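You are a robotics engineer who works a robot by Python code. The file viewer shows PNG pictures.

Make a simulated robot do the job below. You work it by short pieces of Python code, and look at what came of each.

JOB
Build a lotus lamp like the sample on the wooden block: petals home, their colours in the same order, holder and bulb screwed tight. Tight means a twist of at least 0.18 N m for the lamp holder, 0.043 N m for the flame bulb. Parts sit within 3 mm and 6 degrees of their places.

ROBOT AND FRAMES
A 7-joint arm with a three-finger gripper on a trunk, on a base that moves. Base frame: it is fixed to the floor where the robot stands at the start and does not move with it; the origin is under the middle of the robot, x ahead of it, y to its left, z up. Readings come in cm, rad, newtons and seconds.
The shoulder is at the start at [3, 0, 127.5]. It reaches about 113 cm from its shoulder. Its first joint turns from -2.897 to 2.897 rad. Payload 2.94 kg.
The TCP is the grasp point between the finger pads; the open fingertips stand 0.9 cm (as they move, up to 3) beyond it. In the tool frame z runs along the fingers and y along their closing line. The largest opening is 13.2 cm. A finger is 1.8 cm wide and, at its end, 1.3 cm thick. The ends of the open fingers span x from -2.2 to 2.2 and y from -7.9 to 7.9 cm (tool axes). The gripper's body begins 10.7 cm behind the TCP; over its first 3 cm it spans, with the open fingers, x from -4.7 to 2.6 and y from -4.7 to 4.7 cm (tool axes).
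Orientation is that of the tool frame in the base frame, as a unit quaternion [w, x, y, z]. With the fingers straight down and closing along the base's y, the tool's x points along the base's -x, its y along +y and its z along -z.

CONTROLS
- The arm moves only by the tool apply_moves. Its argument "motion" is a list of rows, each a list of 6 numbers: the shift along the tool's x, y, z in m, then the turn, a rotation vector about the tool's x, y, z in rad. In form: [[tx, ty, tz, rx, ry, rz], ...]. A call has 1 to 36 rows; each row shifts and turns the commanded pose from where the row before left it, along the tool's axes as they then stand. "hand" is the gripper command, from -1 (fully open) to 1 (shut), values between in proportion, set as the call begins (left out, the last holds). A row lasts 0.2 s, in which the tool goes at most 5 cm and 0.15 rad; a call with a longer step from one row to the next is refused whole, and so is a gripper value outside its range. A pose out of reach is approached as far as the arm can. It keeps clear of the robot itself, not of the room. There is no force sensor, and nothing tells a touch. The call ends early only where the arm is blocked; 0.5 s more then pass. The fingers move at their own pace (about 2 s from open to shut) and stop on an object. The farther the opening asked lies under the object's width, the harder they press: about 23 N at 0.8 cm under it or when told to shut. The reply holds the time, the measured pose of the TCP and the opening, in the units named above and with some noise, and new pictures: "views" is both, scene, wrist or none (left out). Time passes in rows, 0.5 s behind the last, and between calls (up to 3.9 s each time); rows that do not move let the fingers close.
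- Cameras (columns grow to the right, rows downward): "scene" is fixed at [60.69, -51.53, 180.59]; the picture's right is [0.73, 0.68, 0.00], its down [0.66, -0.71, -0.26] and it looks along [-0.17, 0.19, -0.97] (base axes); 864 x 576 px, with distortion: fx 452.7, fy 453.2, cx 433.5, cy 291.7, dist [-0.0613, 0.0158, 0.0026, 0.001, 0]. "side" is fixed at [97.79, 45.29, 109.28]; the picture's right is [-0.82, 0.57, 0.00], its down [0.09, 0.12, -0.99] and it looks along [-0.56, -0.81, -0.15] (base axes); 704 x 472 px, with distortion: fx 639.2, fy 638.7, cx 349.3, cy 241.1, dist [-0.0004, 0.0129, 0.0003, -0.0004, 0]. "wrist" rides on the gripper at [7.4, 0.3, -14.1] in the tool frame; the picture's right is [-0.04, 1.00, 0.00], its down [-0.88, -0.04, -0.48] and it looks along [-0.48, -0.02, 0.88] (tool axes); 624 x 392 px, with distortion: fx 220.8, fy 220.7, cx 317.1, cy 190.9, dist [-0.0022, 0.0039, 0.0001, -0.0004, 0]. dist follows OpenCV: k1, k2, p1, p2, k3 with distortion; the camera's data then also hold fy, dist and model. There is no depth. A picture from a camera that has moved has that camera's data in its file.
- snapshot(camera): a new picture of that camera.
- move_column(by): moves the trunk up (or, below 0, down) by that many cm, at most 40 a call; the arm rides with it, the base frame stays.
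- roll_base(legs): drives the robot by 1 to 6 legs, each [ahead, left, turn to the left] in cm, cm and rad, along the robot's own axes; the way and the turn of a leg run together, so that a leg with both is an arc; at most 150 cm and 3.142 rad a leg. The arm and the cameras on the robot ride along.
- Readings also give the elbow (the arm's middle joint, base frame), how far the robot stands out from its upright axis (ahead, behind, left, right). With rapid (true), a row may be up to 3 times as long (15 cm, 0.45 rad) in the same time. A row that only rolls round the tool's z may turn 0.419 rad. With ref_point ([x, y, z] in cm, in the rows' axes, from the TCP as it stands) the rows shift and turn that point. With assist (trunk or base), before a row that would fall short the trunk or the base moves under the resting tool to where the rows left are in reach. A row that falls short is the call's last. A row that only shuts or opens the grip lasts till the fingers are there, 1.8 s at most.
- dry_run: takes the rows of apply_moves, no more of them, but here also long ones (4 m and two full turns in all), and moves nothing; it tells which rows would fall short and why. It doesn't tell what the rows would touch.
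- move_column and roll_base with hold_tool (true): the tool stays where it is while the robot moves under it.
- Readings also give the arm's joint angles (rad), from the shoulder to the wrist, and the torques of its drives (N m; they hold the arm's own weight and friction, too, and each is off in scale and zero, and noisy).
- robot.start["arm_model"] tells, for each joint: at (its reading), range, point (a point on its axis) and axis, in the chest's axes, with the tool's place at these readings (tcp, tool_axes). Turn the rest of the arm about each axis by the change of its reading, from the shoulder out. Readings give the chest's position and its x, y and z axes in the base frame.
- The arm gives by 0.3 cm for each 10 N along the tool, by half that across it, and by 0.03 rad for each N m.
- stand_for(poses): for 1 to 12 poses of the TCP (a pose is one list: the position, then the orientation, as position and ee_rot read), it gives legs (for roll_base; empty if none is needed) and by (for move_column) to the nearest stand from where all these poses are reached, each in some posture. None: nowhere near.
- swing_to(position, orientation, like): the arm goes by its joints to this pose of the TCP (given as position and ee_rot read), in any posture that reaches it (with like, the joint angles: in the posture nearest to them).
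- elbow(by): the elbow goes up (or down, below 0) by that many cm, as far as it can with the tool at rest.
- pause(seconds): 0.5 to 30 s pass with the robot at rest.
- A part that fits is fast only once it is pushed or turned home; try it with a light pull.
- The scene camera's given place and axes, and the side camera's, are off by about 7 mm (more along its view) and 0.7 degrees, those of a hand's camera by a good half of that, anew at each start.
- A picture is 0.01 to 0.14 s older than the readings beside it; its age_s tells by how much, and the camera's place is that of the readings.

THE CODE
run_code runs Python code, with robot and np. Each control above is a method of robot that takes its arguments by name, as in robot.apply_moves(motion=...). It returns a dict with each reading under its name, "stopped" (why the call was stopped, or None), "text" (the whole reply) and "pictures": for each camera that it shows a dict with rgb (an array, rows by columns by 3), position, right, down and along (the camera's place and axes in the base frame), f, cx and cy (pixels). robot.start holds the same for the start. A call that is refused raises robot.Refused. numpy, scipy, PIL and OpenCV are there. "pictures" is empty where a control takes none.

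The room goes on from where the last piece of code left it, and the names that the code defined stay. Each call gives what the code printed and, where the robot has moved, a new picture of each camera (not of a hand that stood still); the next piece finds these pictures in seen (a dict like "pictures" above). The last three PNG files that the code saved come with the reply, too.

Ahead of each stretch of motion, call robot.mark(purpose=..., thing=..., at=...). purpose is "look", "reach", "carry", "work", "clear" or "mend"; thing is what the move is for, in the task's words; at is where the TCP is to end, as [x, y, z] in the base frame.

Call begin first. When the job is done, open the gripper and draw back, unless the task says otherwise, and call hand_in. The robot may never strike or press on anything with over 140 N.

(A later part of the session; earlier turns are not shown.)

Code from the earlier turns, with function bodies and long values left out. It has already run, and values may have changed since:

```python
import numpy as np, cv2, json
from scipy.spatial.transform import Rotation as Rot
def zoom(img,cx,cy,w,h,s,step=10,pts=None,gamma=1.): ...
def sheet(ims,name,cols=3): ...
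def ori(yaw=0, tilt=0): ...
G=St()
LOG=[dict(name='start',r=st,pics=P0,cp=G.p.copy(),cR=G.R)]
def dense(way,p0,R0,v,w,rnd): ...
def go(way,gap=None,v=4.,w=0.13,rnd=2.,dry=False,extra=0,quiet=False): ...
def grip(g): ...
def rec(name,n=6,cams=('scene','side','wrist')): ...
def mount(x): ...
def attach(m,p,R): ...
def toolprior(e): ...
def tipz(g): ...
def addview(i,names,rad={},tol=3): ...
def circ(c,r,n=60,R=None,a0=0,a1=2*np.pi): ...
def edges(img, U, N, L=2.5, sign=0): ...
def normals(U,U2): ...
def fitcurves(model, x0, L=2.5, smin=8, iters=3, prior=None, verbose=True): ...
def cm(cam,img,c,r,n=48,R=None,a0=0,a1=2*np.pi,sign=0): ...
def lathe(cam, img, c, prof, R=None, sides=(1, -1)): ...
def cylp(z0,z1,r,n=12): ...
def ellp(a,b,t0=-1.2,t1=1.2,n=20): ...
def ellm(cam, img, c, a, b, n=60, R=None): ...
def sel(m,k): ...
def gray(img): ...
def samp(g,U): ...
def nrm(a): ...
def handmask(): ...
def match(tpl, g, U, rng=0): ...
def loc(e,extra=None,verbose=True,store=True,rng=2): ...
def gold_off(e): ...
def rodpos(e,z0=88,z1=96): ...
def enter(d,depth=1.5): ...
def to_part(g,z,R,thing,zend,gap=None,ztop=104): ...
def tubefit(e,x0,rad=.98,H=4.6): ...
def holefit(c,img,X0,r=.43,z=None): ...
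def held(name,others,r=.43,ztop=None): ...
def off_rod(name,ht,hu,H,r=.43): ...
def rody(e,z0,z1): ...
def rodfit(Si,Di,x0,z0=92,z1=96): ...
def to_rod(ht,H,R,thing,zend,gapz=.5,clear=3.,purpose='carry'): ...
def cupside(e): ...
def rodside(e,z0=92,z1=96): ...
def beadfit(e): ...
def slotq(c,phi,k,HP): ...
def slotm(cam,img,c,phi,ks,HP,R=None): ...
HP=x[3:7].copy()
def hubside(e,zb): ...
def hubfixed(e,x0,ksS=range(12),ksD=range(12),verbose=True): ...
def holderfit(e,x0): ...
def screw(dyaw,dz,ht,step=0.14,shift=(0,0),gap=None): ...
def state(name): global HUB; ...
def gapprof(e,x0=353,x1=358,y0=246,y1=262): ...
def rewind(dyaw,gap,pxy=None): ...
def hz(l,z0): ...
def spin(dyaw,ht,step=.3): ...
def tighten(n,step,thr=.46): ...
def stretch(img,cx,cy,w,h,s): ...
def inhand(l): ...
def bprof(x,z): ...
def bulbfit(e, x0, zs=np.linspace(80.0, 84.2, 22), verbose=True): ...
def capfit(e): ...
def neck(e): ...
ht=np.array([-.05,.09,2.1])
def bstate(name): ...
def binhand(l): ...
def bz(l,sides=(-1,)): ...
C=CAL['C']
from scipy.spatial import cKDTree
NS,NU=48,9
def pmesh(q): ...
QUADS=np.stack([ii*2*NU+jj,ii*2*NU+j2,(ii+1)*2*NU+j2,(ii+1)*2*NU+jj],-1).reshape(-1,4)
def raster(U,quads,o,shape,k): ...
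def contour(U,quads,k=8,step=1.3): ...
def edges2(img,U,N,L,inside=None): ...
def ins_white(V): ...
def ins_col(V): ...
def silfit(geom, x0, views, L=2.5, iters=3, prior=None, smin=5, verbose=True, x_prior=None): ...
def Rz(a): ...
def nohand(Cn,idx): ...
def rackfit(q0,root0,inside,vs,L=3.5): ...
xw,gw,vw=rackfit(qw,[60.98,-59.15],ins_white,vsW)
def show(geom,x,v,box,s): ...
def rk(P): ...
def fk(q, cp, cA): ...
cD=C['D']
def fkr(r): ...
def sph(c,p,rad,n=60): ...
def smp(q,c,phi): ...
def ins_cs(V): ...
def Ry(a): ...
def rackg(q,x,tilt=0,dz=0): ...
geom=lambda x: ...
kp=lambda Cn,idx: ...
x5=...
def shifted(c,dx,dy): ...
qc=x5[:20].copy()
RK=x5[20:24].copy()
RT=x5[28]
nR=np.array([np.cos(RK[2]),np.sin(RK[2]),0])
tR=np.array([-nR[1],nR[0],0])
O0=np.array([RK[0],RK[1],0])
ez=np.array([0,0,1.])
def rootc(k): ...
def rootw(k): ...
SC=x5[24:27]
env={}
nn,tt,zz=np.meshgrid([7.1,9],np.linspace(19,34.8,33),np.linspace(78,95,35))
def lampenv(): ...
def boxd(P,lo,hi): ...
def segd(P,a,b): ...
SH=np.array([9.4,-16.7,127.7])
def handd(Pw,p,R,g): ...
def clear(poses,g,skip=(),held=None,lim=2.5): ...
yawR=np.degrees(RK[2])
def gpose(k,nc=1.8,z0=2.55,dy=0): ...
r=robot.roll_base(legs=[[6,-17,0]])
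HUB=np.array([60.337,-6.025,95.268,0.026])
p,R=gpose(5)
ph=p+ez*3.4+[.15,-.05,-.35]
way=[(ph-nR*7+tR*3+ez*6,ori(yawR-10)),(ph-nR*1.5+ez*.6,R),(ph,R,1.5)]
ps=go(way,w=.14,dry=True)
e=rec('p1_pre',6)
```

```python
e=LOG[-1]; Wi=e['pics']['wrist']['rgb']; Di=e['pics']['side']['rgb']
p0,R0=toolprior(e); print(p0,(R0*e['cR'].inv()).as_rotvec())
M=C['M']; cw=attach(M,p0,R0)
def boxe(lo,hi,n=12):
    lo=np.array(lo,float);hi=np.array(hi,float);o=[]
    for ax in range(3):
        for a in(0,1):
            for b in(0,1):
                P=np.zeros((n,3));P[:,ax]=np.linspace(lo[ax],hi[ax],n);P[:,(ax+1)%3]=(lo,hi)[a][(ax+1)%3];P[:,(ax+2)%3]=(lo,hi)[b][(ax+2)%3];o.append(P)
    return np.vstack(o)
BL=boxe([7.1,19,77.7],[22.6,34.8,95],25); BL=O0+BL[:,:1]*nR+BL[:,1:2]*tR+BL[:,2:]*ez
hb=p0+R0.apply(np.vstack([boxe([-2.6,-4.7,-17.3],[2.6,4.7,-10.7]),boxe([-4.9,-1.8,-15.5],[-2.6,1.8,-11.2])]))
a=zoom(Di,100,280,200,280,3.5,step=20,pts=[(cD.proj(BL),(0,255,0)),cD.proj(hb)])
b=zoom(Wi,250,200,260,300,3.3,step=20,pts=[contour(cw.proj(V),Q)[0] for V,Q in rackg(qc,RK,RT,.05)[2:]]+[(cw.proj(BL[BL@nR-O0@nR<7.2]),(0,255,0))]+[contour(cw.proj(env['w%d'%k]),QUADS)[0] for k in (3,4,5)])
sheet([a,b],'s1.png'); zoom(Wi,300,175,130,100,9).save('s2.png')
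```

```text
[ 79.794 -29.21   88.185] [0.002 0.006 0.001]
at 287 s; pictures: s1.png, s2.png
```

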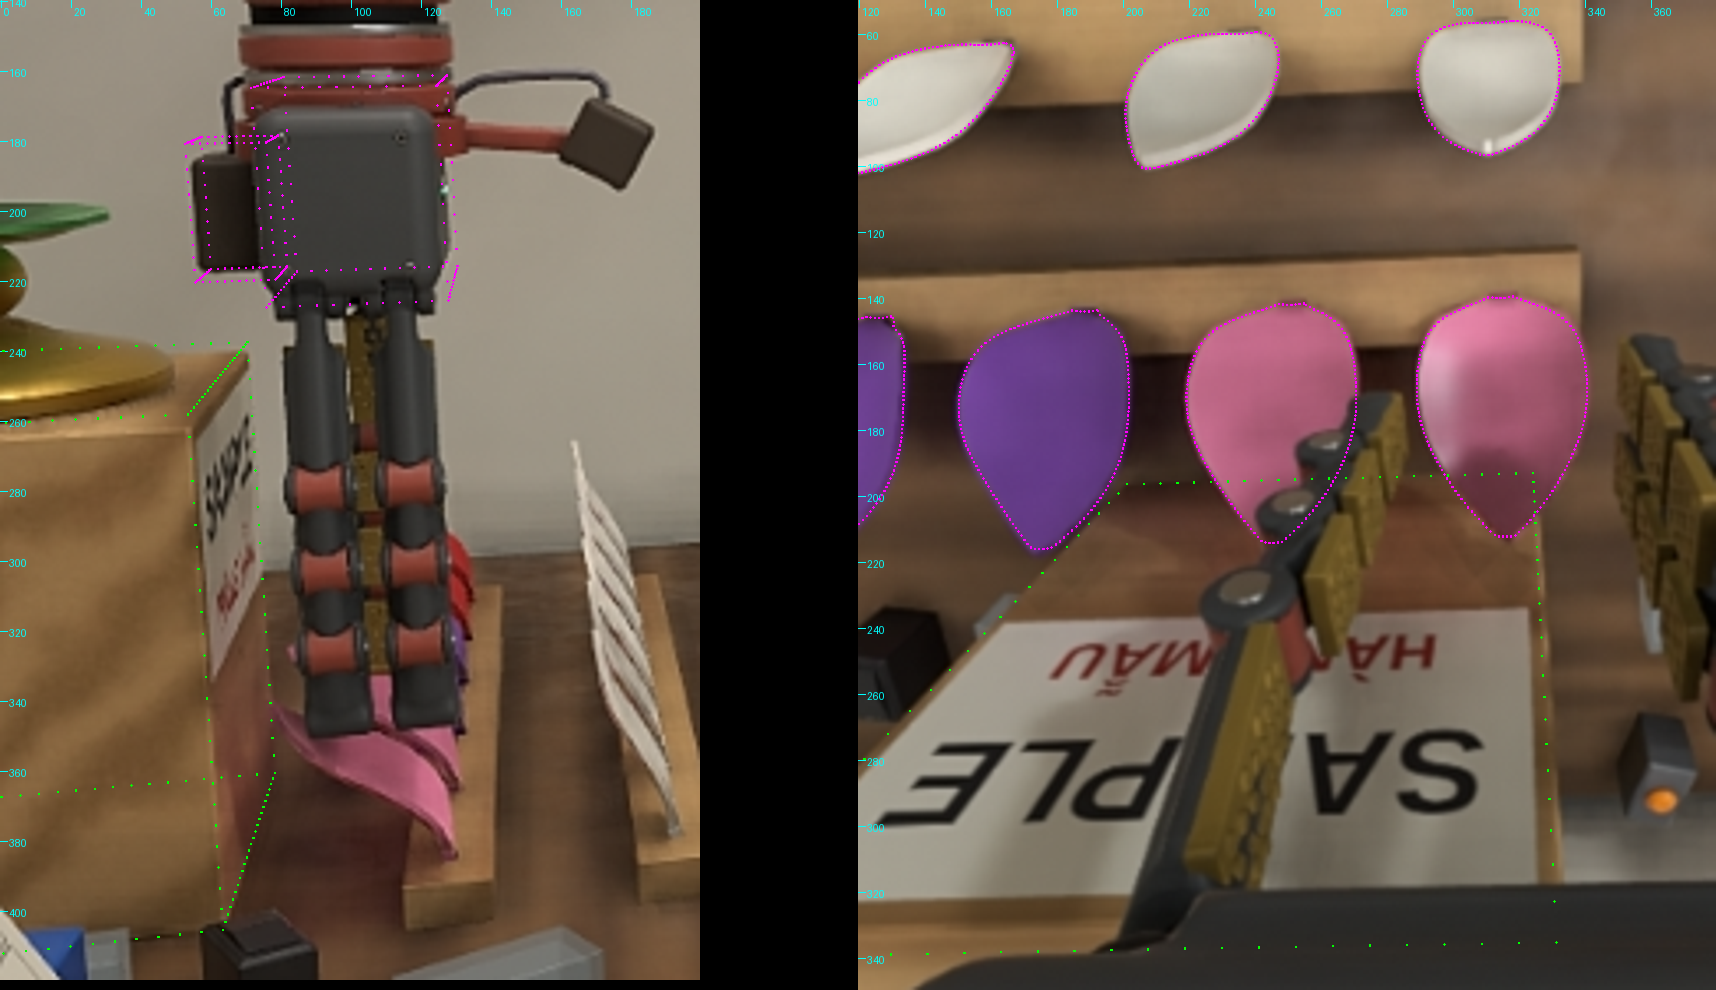

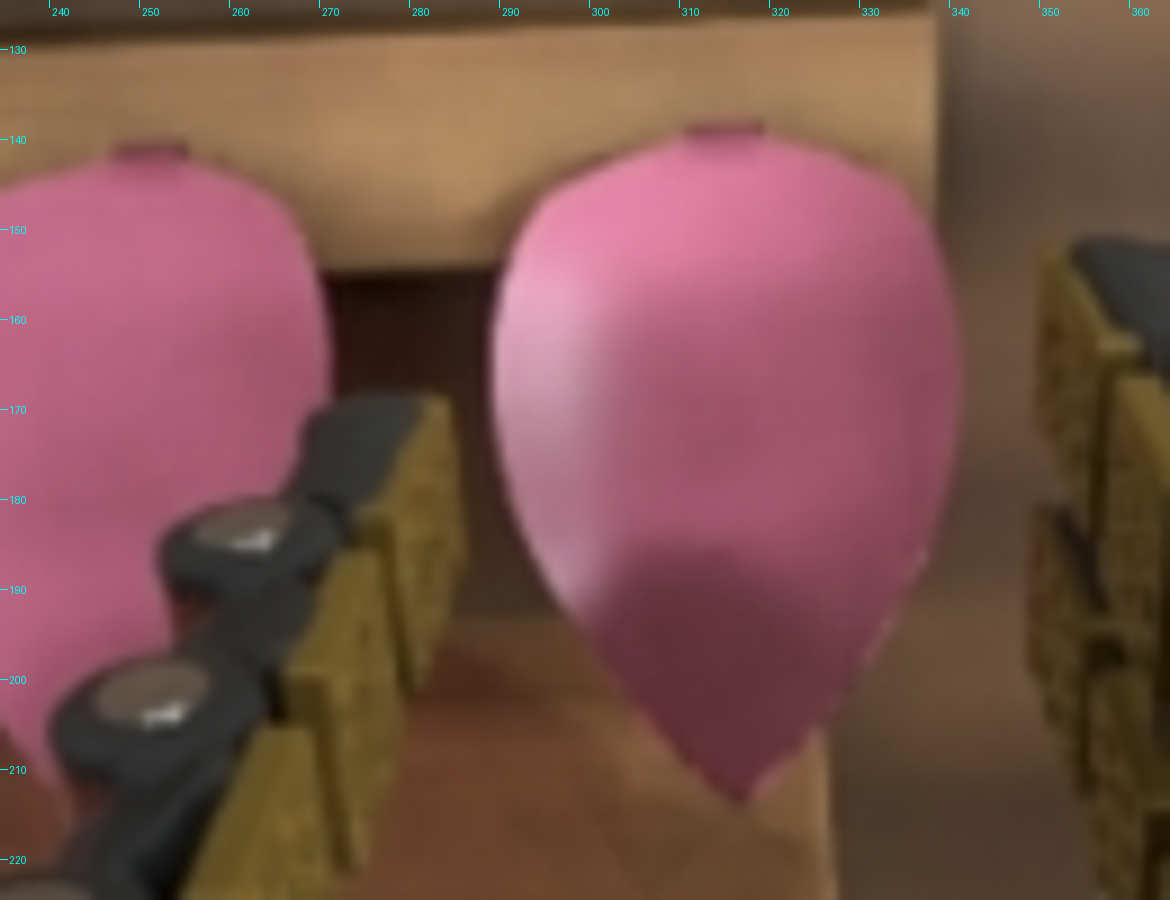

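```python
def handmask(g,dil=2):
    m=np.zeros((392,624),np.uint8); h=g/2; z=tipz(g); bx=[]
    for x0,x1,s in[(-.95,.95,-1),(-2.25,-.35,1),(.35,2.25,1)]:
        for lo,hi in [([x0,h,z-2.3],[x1,h+1.35,z]),([x0-.1,h,z-9],[x1+.1,h+1.9,z-2.1]),([x0,min(h,2.2),-10.7],[x1,max(h+1.8,3.8),z-8])]:
            P=boxe(lo,hi,2)*[1,s,1]+[ht[0],ht[1],0]; cv2.fillConvexPoly(m,cv2.convexHull(np.round(M.proj(P)).astype(np.int32)),1)
    m[315:]=1
    return cv2.dilate(m,np.ones((2*dil+1,)*2,np.uint8))
def keepm(m): return lambda Cn,idx:m[np.clip(Cn[:,1].astype(int),0,391),np.clip(Cn[:,0].astype(int),0,623)]==0
qw=xw[:20].copy()
LEFTC=list(range(6)); LEFTW=list(range(6))
def rackloc(e,near=None,verbose=True):
    Wi=e['pics']['wrist']['rgb']; p0,R0=toolprior(e); kp_=keepm(handmask(e['r']['finger_gap']))
    cam=lambda x:attach(M,p0+x[:3],Rot.from_rotvec(x[3:6])*R0); c0=cam(np.zeros(6))
    gs=[];vs=[]
    for n,ins in [('c%d'%k,ins_col) for k in LEFTC]+[('w%d'%k,ins_white) for k in LEFTW]:
        U=c0.proj(env[n]); dep=(env[n]-c0.C)@c0.R[2]
        if dep.min()>5 and U[:,0].min()>60 and U[:,0].max()<564 and U[:,1].min()>3 and U[:,1].max()<330: vs.append((cam,Wi,len(gs),ins,kp_)); gs.append((env[n],QUADS))
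    x=silfit(lambda x:gs,np.zeros(6),vs,L=2.5,iters=3,prior=[.15]*3+[.002]*3,verbose=verbose)
    e['T']=(p0+x[:3],Rot.from_rotvec(x[3:6])*R0); e['cam']=cam(x); e['gs']=gs
    print('rackloc',len(gs),'true',e['T'][0],'true-cmd',e['T'][0]-e['cp'],(e['T'][1]*e['cR'].inv()).as_rotvec(),'dprior',x.round(3))
    return e['T']
rackloc(e)
pt,Rt=e['T']; print('root in tool',Rt.inv().apply(rootc(5)-pt))
m=handmask(5.47,0); cs,_=cv2.findContours(m,cv2.RETR_EXTERNAL,cv2.CHAIN_APPROX_NONE)
h=5.47/2; pads=np.vstack([boxe([x0,s*h,3-2.15],[x1,s*h,3],8)+[ht[0],ht[1],0] for x0,x1,s in[(-.9,.9,-1),(-2.2,-.4,1),(.4,2.2,1)]])
zoom(Wi,310,175,150,100,9,pts=[contour(e['cam'].proj(V),Q)[0] for V,Q in e['gs']]+[(M.proj(pads),(0,255,0))]).save('s2.png')
```

```text
sil n [129, 113, 84, 140, 119, 104, 100] med px 0.34
rackloc 7 true [ 79.794 -29.307  88.187] true-cmd [-0.365  0.272  0.487] [0.012 0.009 0.   ] dprior [-0.    -0.097  0.001  0.01   0.003 -0.001]
root in tool [ 1.42  -0.223  9.102]
at 287 s; pictures: s2.png
```

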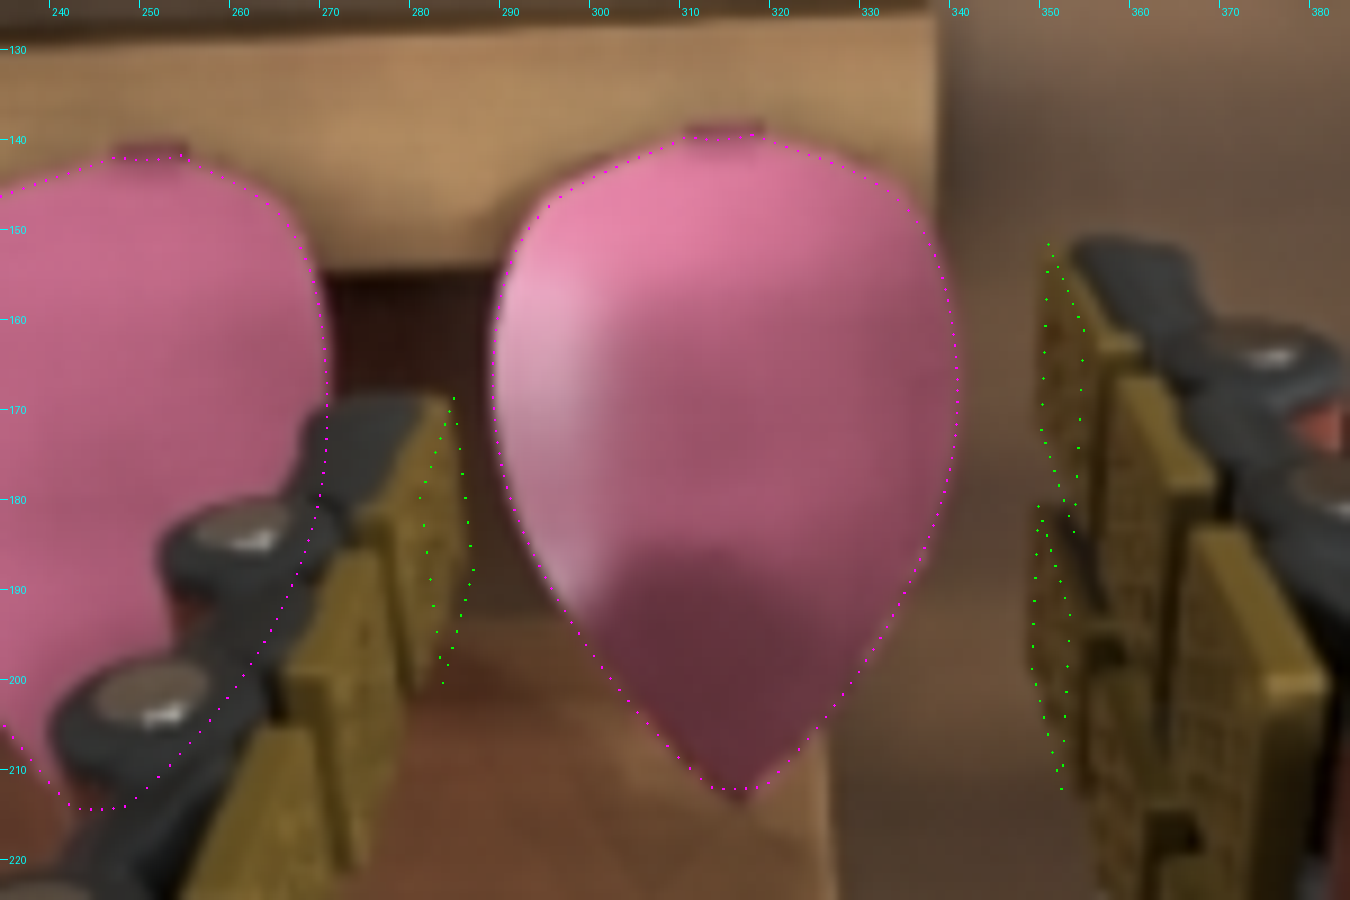

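```python
def down_to(e,root,nc,z0=2.55,dy=0,v=1.2):
    pt,Rt=e['T']; R=e['cR']; mid=root+nR*1.7+ez*3.4
    # where the blade's middle lies in the hand's frame, and where it shall lie
    now=R.apply(Rt.inv().apply(mid-pt)); want=mid-(root+nR*nc+ez*(z0+3))+R.apply([ht[0],ht[1],0])
    d=now-want; print('move',d.round(2)); p=G.p+d
    return go([(np.r_[p[:2],G.p[2]+d[2]*.3],None,.8),(p,None,v)],rnd=1.)
down_to(e,rootc(5),1.8)
e=rec('p1_at',6); rackloc(e); pt,Rt=e['T']; print('root in tool',Rt.inv().apply(rootc(5)-pt), G.last['joint torques'])
Wi=e['pics']['wrist']['rgb']
sheet([zoom(Wi,310,170,150,110,7,pts=[contour(e['cam'].proj(V),Q)[0] for V,Q in e['gs']]),zoom(e['pics']['side']['rgb'],100,310,160,190,4,step=20)],'s2.png')
```

```text
move [ 0.19 -0.36 -3.53]
t 288.8 pos [80.2, -29.72, 84.69] err [-0.148  0.218  0.523] rot [ 0.001  0.006 -0.001] gap 5.47 
sil n [144, 70, 119, 132, 123] med px 0.354
rackloc 5 true [ 80.093 -29.767  84.645] true-cmd [-0.256  0.172  0.478] [ 0.015  0.005 -0.   ] dprior [-0.076 -0.045  0.016  0.014 -0.001 -0.002]
root in tool [1.901 0.128 5.565] [-0.55, -36.05, -22.7, -10.52, -0.22, 0.13, 0.24]
at 289 s; pictures: scene, wrist, side
```

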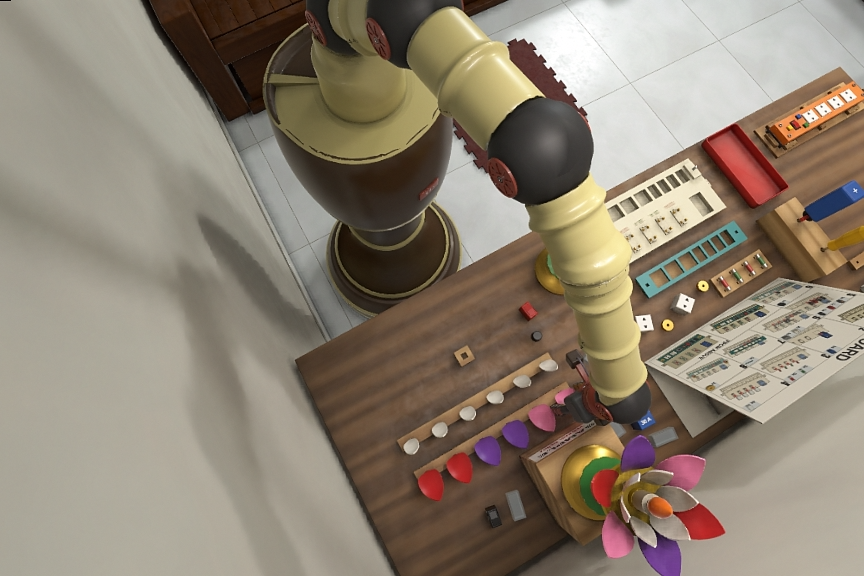

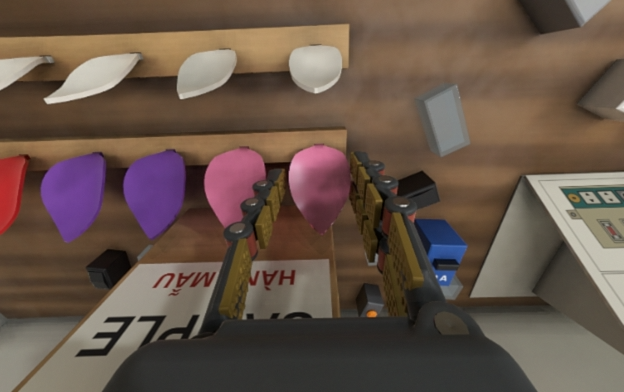

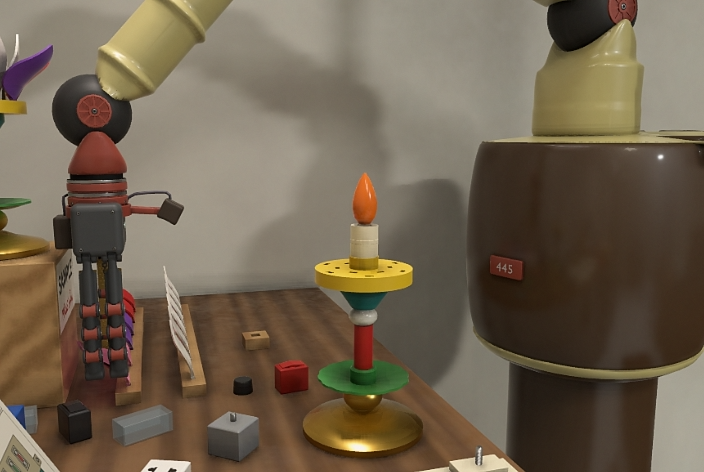

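View /workdir/runs/start0/s2.png

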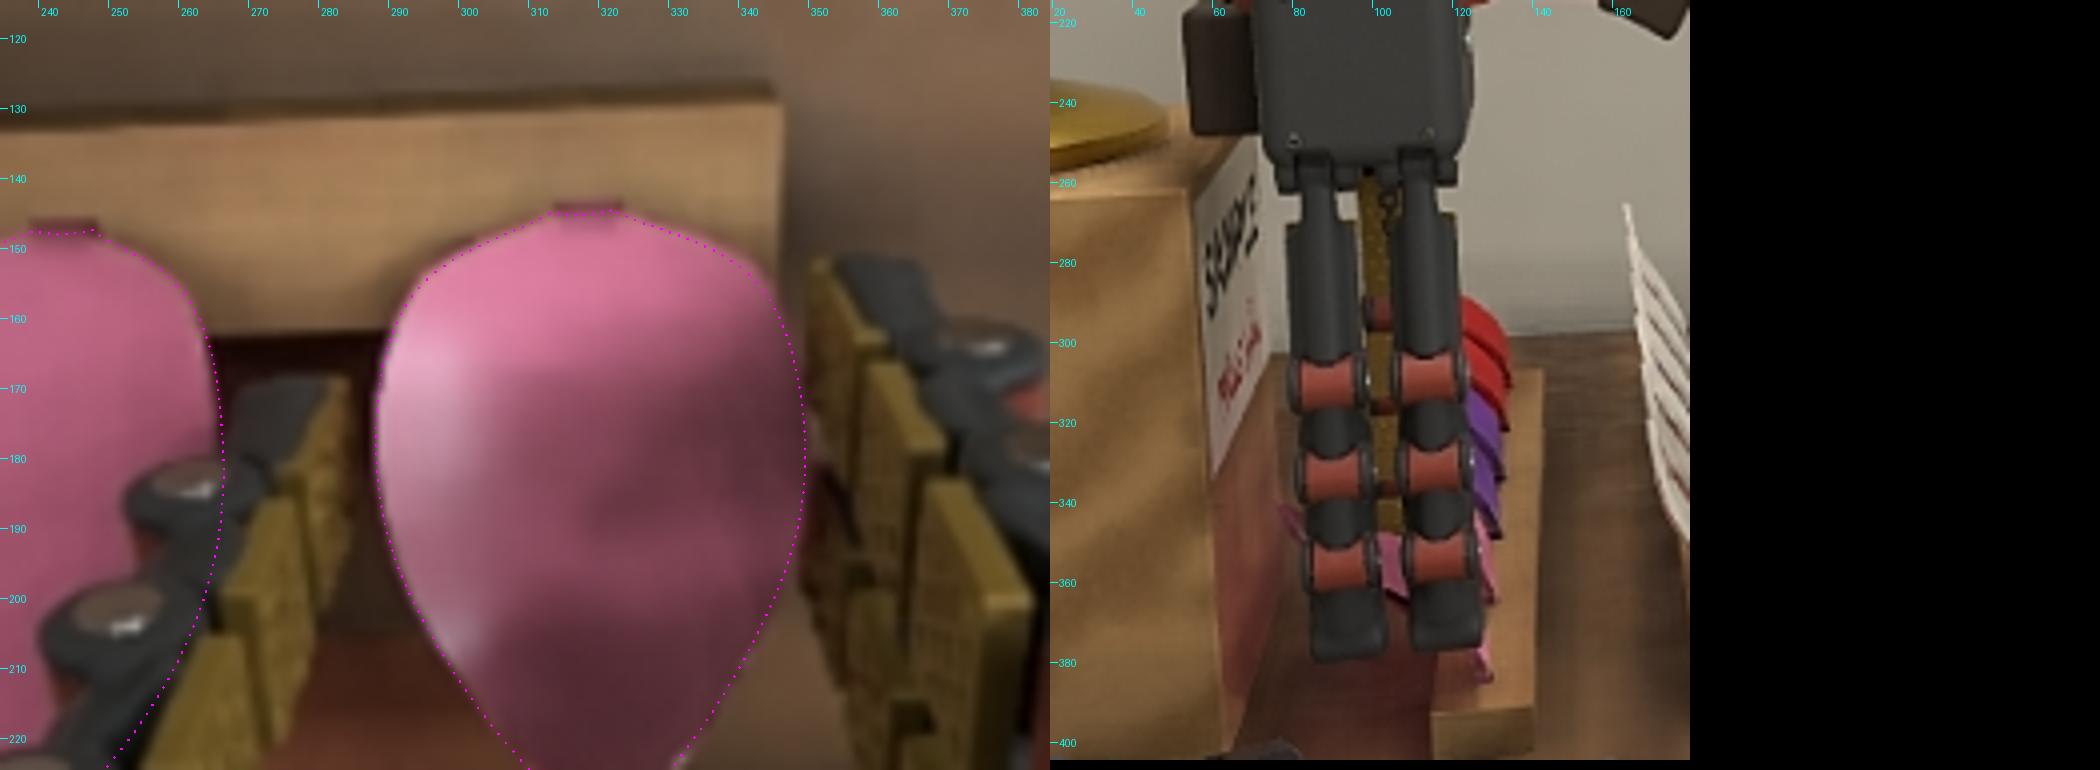

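```python
grip(4.1)
e=rec('p1_grip',6); print(G.last['joint torques'])
robot.mark(purpose='carry',thing='pink petal',at=[66.3,-6,103])
go([(G.p+ez*2.2,None,.7)],rnd=1.); print(G.last['joint torques'])
e2=rec('p1_up',8)
sheet([zoom(x['pics']['wrist']['rgb'],315,180,110,120,6) for x in LOG[-3:]]+[zoom(x['pics']['side']['rgb'],110,350,82,90,8) for x in LOG[-3:]],'p1a.png')
```

```text
t 289.5 pos [80.08, -29.75, 84.62] err [-0.268  0.188  0.453] rot [-0.001  0.006 -0.001] gap 4.95 
[0.34, -35.87, -22.83, -10.3, -0.17, 0.39, 0.25]
t 290.9 pos [80.11, -29.77, 86.73] err [-0.238  0.168  0.363] rot [-0.001  0.006 -0.001] gap 4.95 
[0.37, -36.15, -22.86, -10.32, -0.32, 0.1, 0.27]
at 291 s; pictures: scene, wrist, side, p1a.png
```

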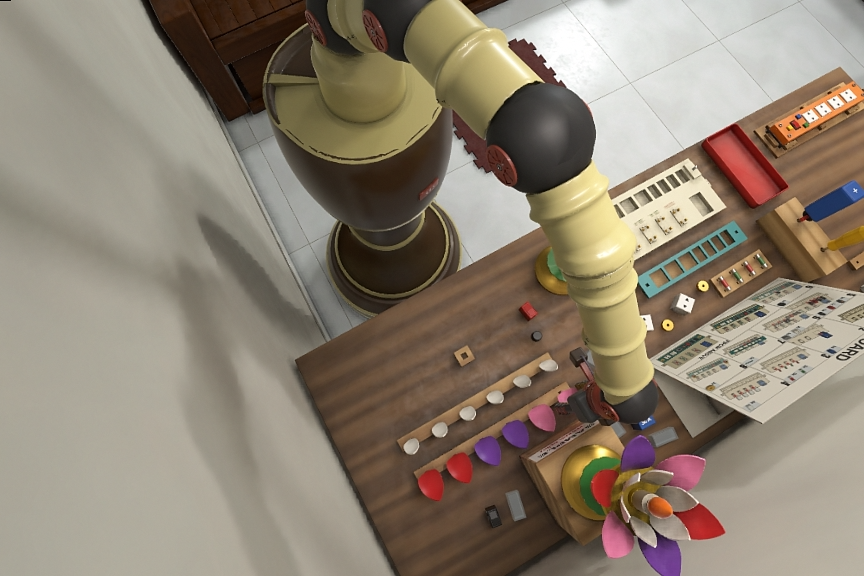

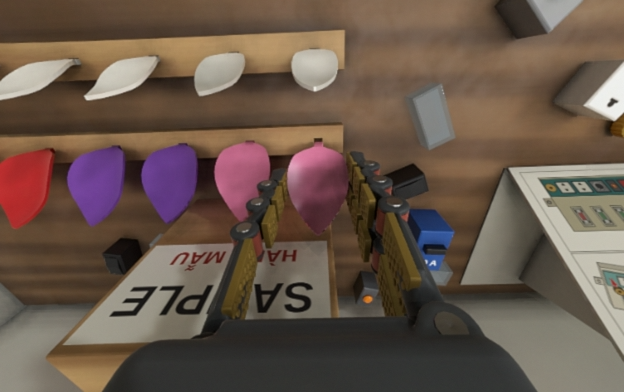

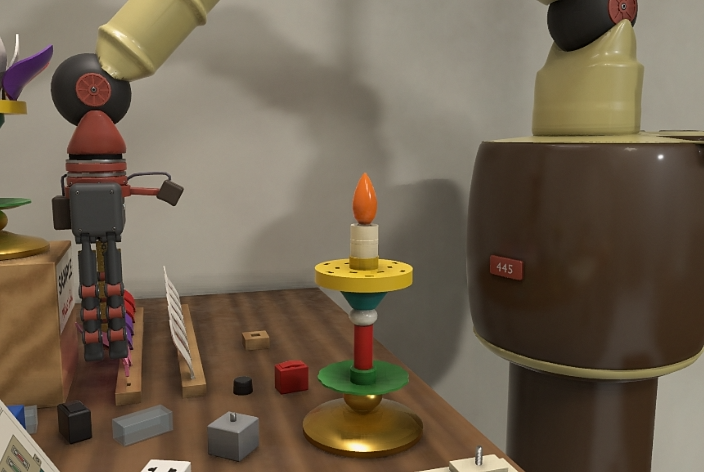

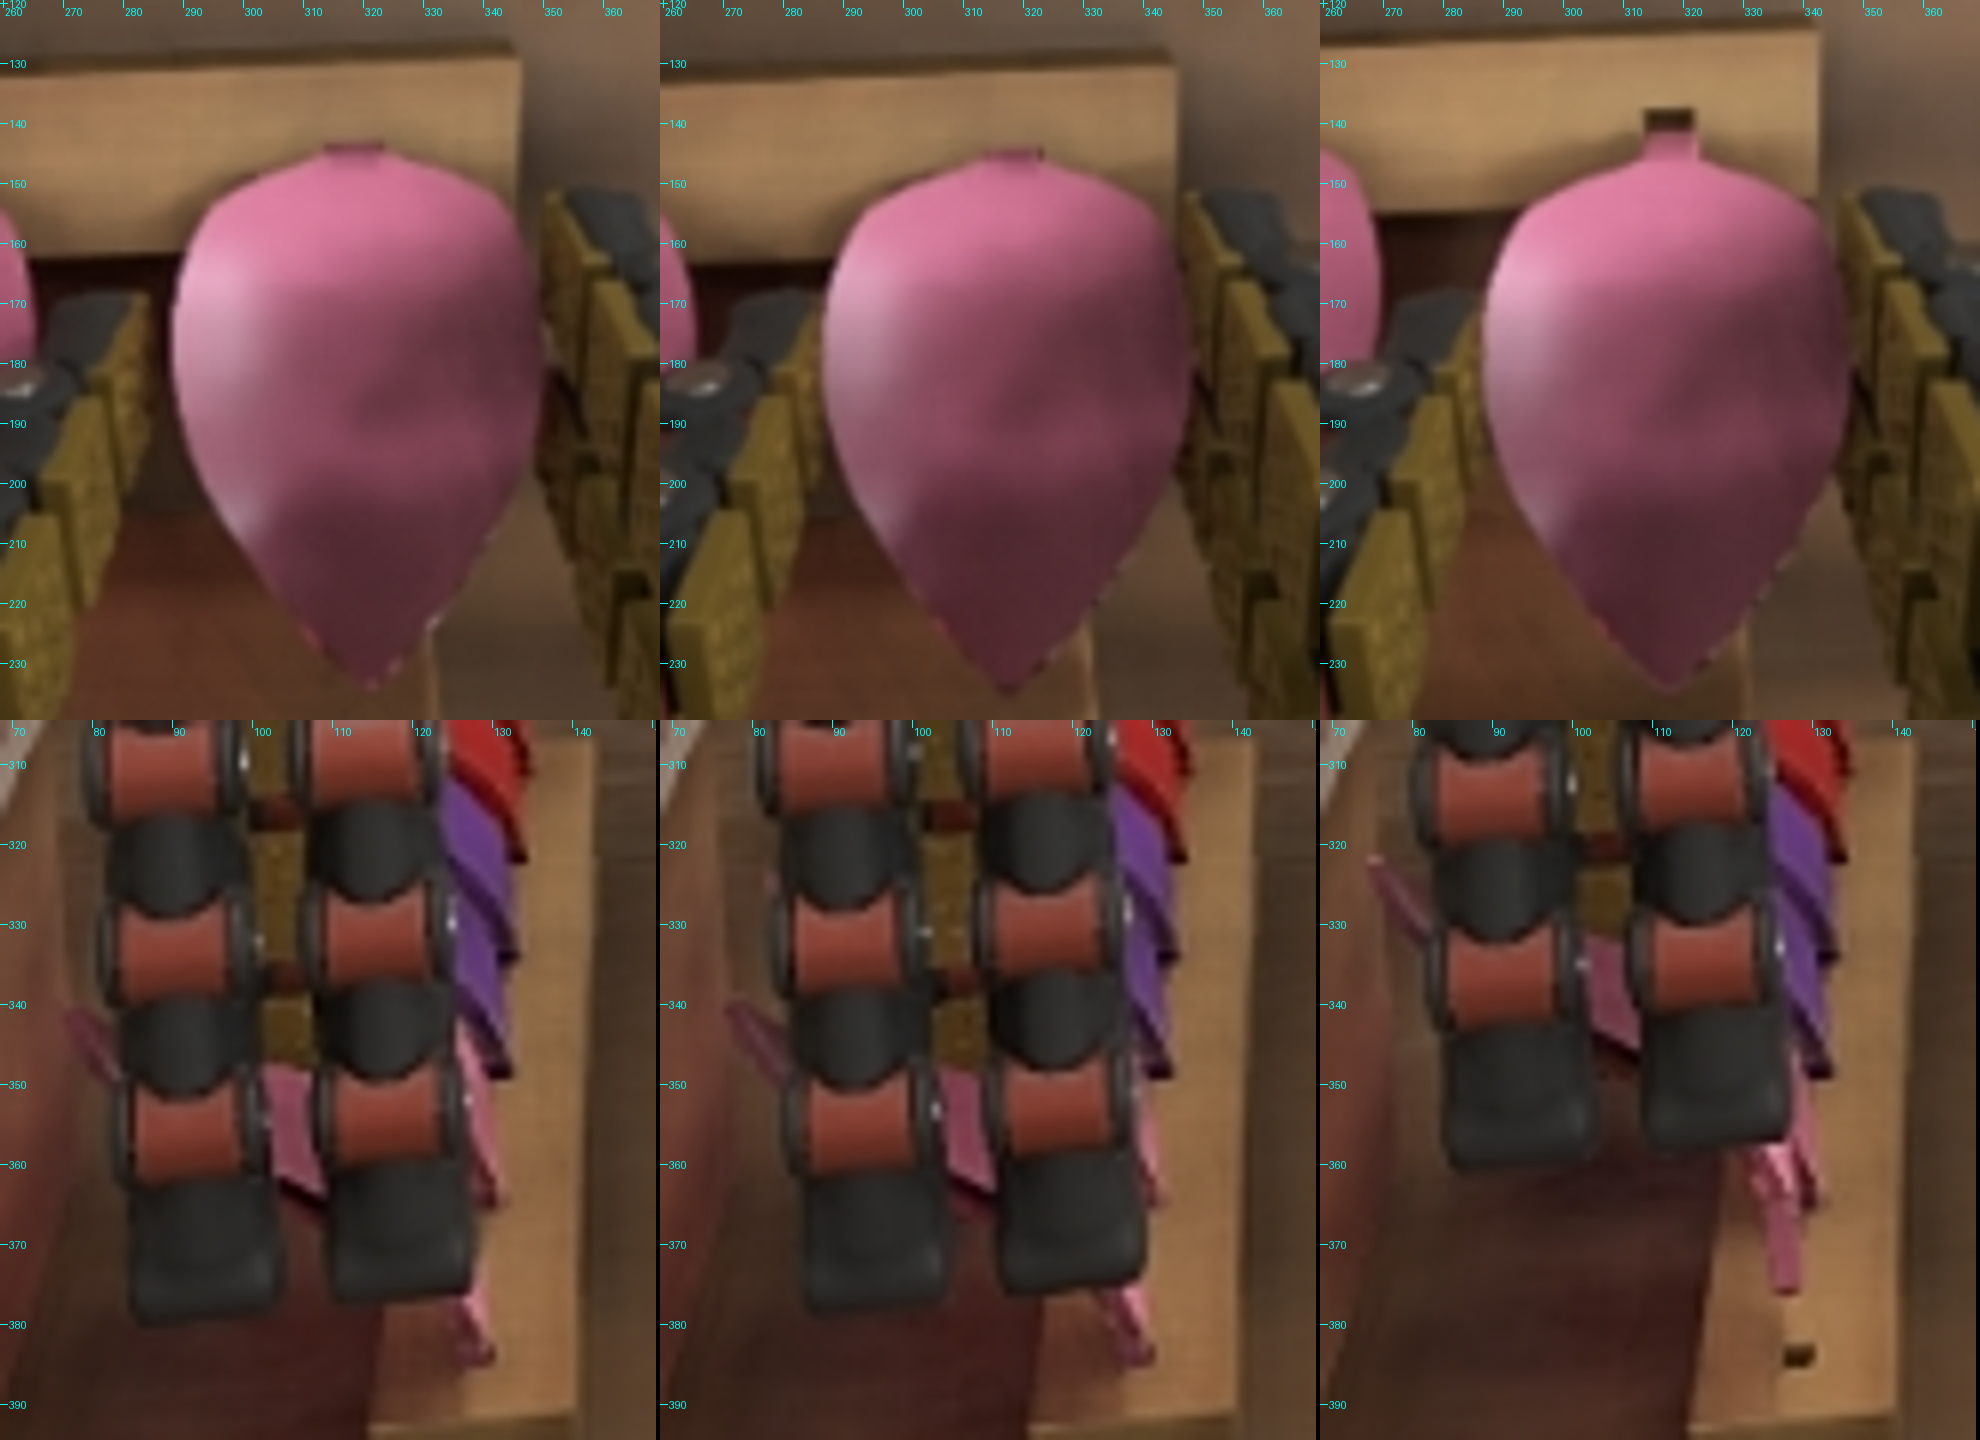

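```python
print(QUADS.shape,QUADS[:3])
TAB=np.array([.72,.32,1.2])
def tabmesh(T,top=.25):
    w,t,l=T; s=np.linspace(-1,1,9)[:-1]; s2=np.linspace(-1,1,5)[:-1]
    ring=np.vstack([np.c_[-t/2+0*s,w/2*s],np.c_[t/2*s2,w/2+0*s2],np.c_[t/2+0*s,-w/2*s],np.c_[-t/2*s2,-w/2+0*s2]])
    return np.array([np.c_[ring,np.full(24,z)] for z in np.linspace(-l,top,16)]).reshape(-1,3)
NB=NS*2*NU
TQ=np.array([[i*24+j,i*24+(j+1)%24,(i+1)*24+(j+1)%24,(i+1)*24+j] for i in range(15) for j in range(24)]+[[0,8,12,20],[360,368,372,380]])+NB
PQ=np.vstack([QUADS,TQ])
def petal(q,T=None): return np.vstack([pmesh(q).reshape(-1,3),tabmesh(TAB if T is None else T)])
def ap(x,V,R0=Rot.identity()): return x[:3]+(R0*Rot.from_rotvec(x[3:6])).apply(V)
RP0=Rot.from_matrix(np.diag([-1.,1,-1]))   # petal frame in the tool frame, upright
def inhand(e,x0,q=None,ins=ins_col,R0=RP0,verbose=True,L_=3):
    V=petal(qc if q is None else q); Wi=e['pics']['wrist']['rgb']; kp_=keepm(handmask(e['r']['finger_gap'],0))
    x=silfit(lambda x:[(ap(x,V,R0),PQ)],x0,[(M,Wi,0,ins,kp_)],L=L_,iters=3,prior=[.2,.2,.2,.05,.05,.05],verbose=verbose); return x
e=LOG[-1]
xh=inhand(e,np.array([1.9,.05,5.55,0,.08,0])); print(xh,np.degrees(xh[3:]))
rackloc(e); pt,Rt=toolprior(e); V=ap(xh,petal(qc),RP0)
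sheet([zoom(e['pics']['wrist']['rgb'],315,185,90,110,9,pts=[contour(M.proj(V),PQ)[0]]),zoom(e['pics']['side']['rgb'],105,352,75,80,12,pts=[contour(cD.proj(pt+Rt.apply(V)),PQ)[0]])],'p1b.png')
```

```text
(846, 4) [[ 0  1 19 18]
 [ 1  2 20 19]
 [ 2  3 21 20]]
sil n [135] med px 0.205
[ 1.807  0.133  5.527  0.03   0.034 -0.001] [ 1.735  1.947 -0.079]
sil n [139, 122, 77, 24, 134, 113, 108] med px 0.29
rackloc 7 true [ 80.091 -29.677  86.755] true-cmd [-0.257  0.261  0.387] [0.009 0.01  0.   ] dprior [-0.011  0.056  0.01   0.006  0.004 -0.001]
at 291 s; pictures: p1b.png
```

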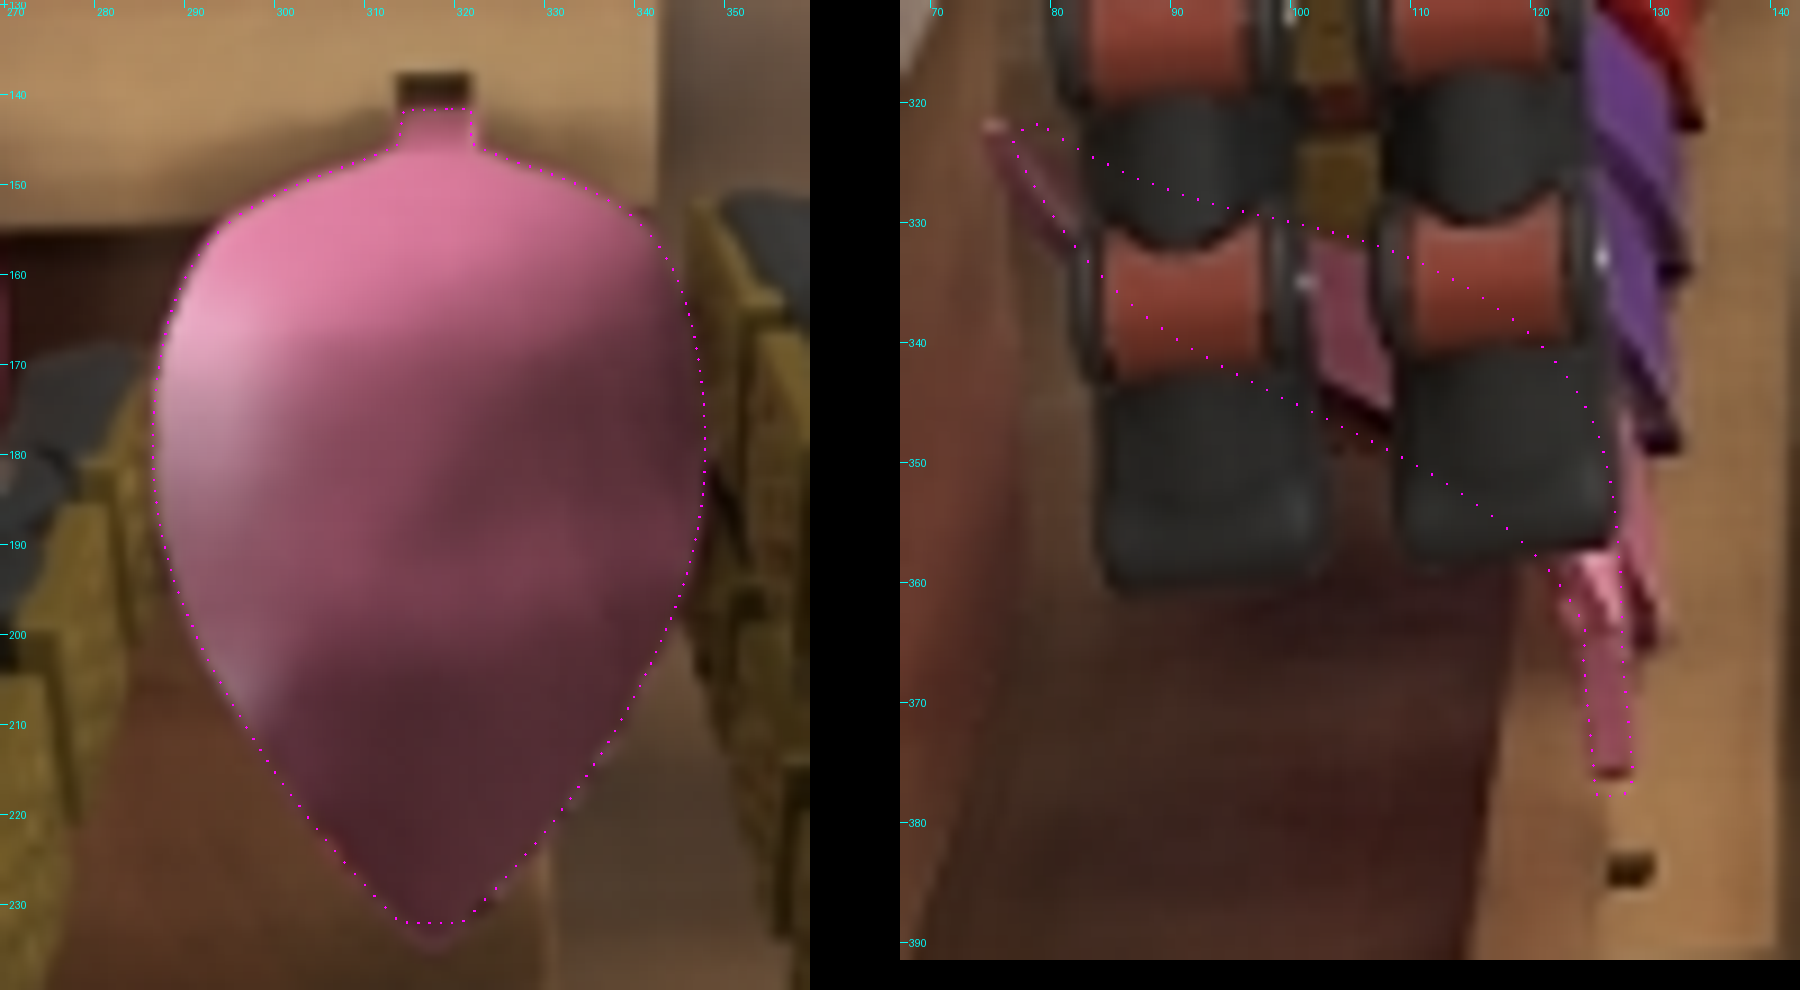

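```python
LEFTC.remove(5); env.pop('c5'); lampenv()
OFFL=np.array([-.2,.08,.42]); ROFF=Rot.from_rotvec([0.001,0.004,0])
def slotpose(k,H=None):
    H=HUB if H is None else H
    return slotq(H[:3],H[3],k,HP)[0],Rz(H[3]+k*np.pi/6)
def toolfor(k,xh,h,R0=RP0,dr=0):
    # true tool pose for the petal's root h above slot k
    ps,Rs=slotpose(k); Rt=Rs*(R0*Rot.from_rotvec(xh[3:6])).inv(); return ps+ez*h+Rs.apply([dr,0,0])-Rt.apply(xh[:3]),Rt
def cmdfor(*a,**k):
    p,R=toolfor(*a,**k); return p-OFFL,ROFF.inv()*R
def around(az,r,z): return np.array([HUB[0]+r*np.cos(np.radians(az)),HUB[1]+r*np.sin(np.radians(az)),z])
xh=np.array([1.92,.12,5.5,.022,.075,0])
pH,RH=cmdfor(2,xh,2.2); print(pH)
way=[(G.p-nR*3+tR*2.5+ez*3,ori(yawR+2),2.5),(around(-35,16,99.5),ori(0)),(around(20,9,104.5),ori(38,-3)),(pH+ez*1.0,RH),(pH,RH,1.2)]
ps=go(way,dry=True); clear(ps,4.95,held=ap(xh,petal(qc),RP0))
```

```text
[ 63.247  -1.11  102.678]
18 every row is in reach
clear: lamp/held 0.58@17, c4/single 0.95@0, block/held 1.84@0, c4/held 2.48@0
at 291 s; pictures: scene, wrist, side
```

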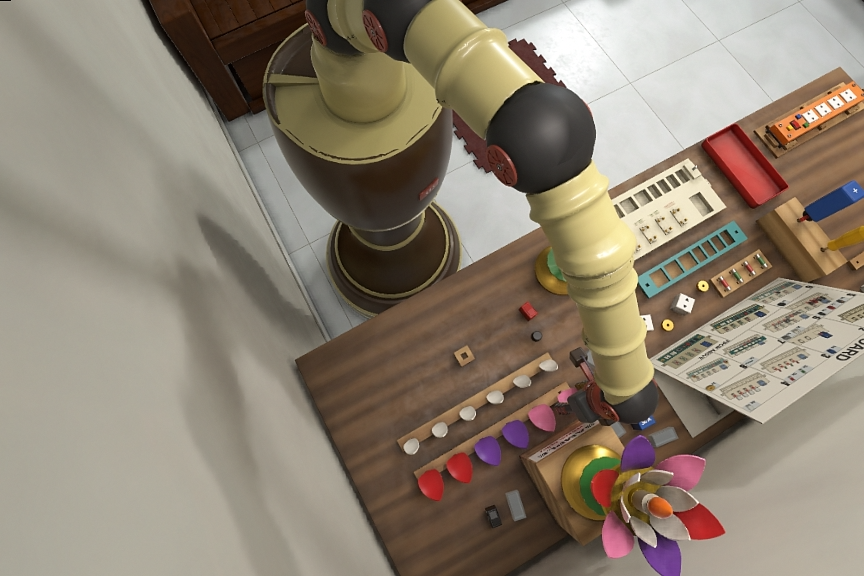

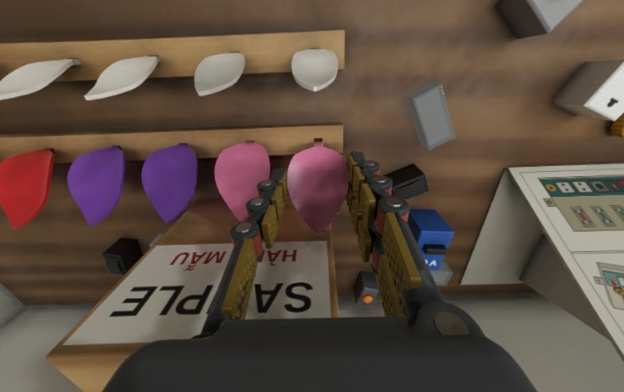

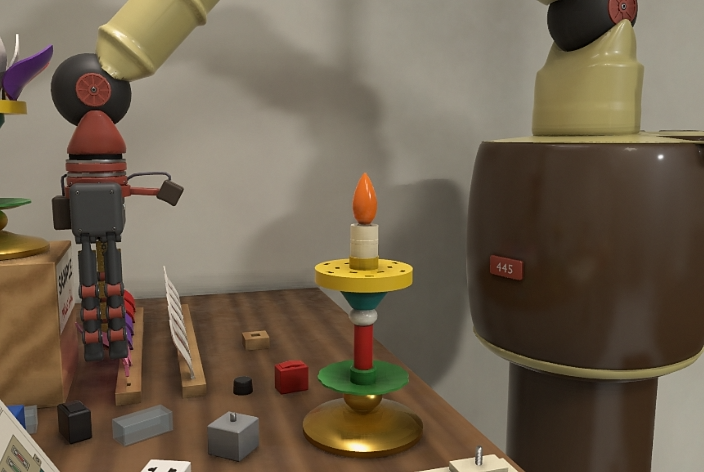

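```python
go(way); print(G.last['joint angles'],G.last['joint torques'])
e=rec('p1_hover',10); loc(e)
sheet([zoom(e['pics']['wrist']['rgb'],315,150,150,180,5),zoom(e['pics']['side']['rgb'],365,230,125,150,6)],'p1c.png')
```

```text
t 295.4 pos [62.91, -0.86, 103.18] err [-0.337  0.25   0.502] rot [-0.     0.005  0.002] gap 4.95 
[-0.269, 0.279, 0.562, 1.662, 0.065, 0.567, -0.857] [-0.2, -25.72, -20.71, -9.39, -0.18, 0.04, 0.19]
loc n 18 med 0.12 true [ 62.826  -0.878 103.117] true-cmd [-0.421  0.233  0.439] [-0.004  0.004 -0.002] dprior [-0.027 -0.091  0.012]
at 295 s; pictures: scene, wrist, side, p1c.png
```

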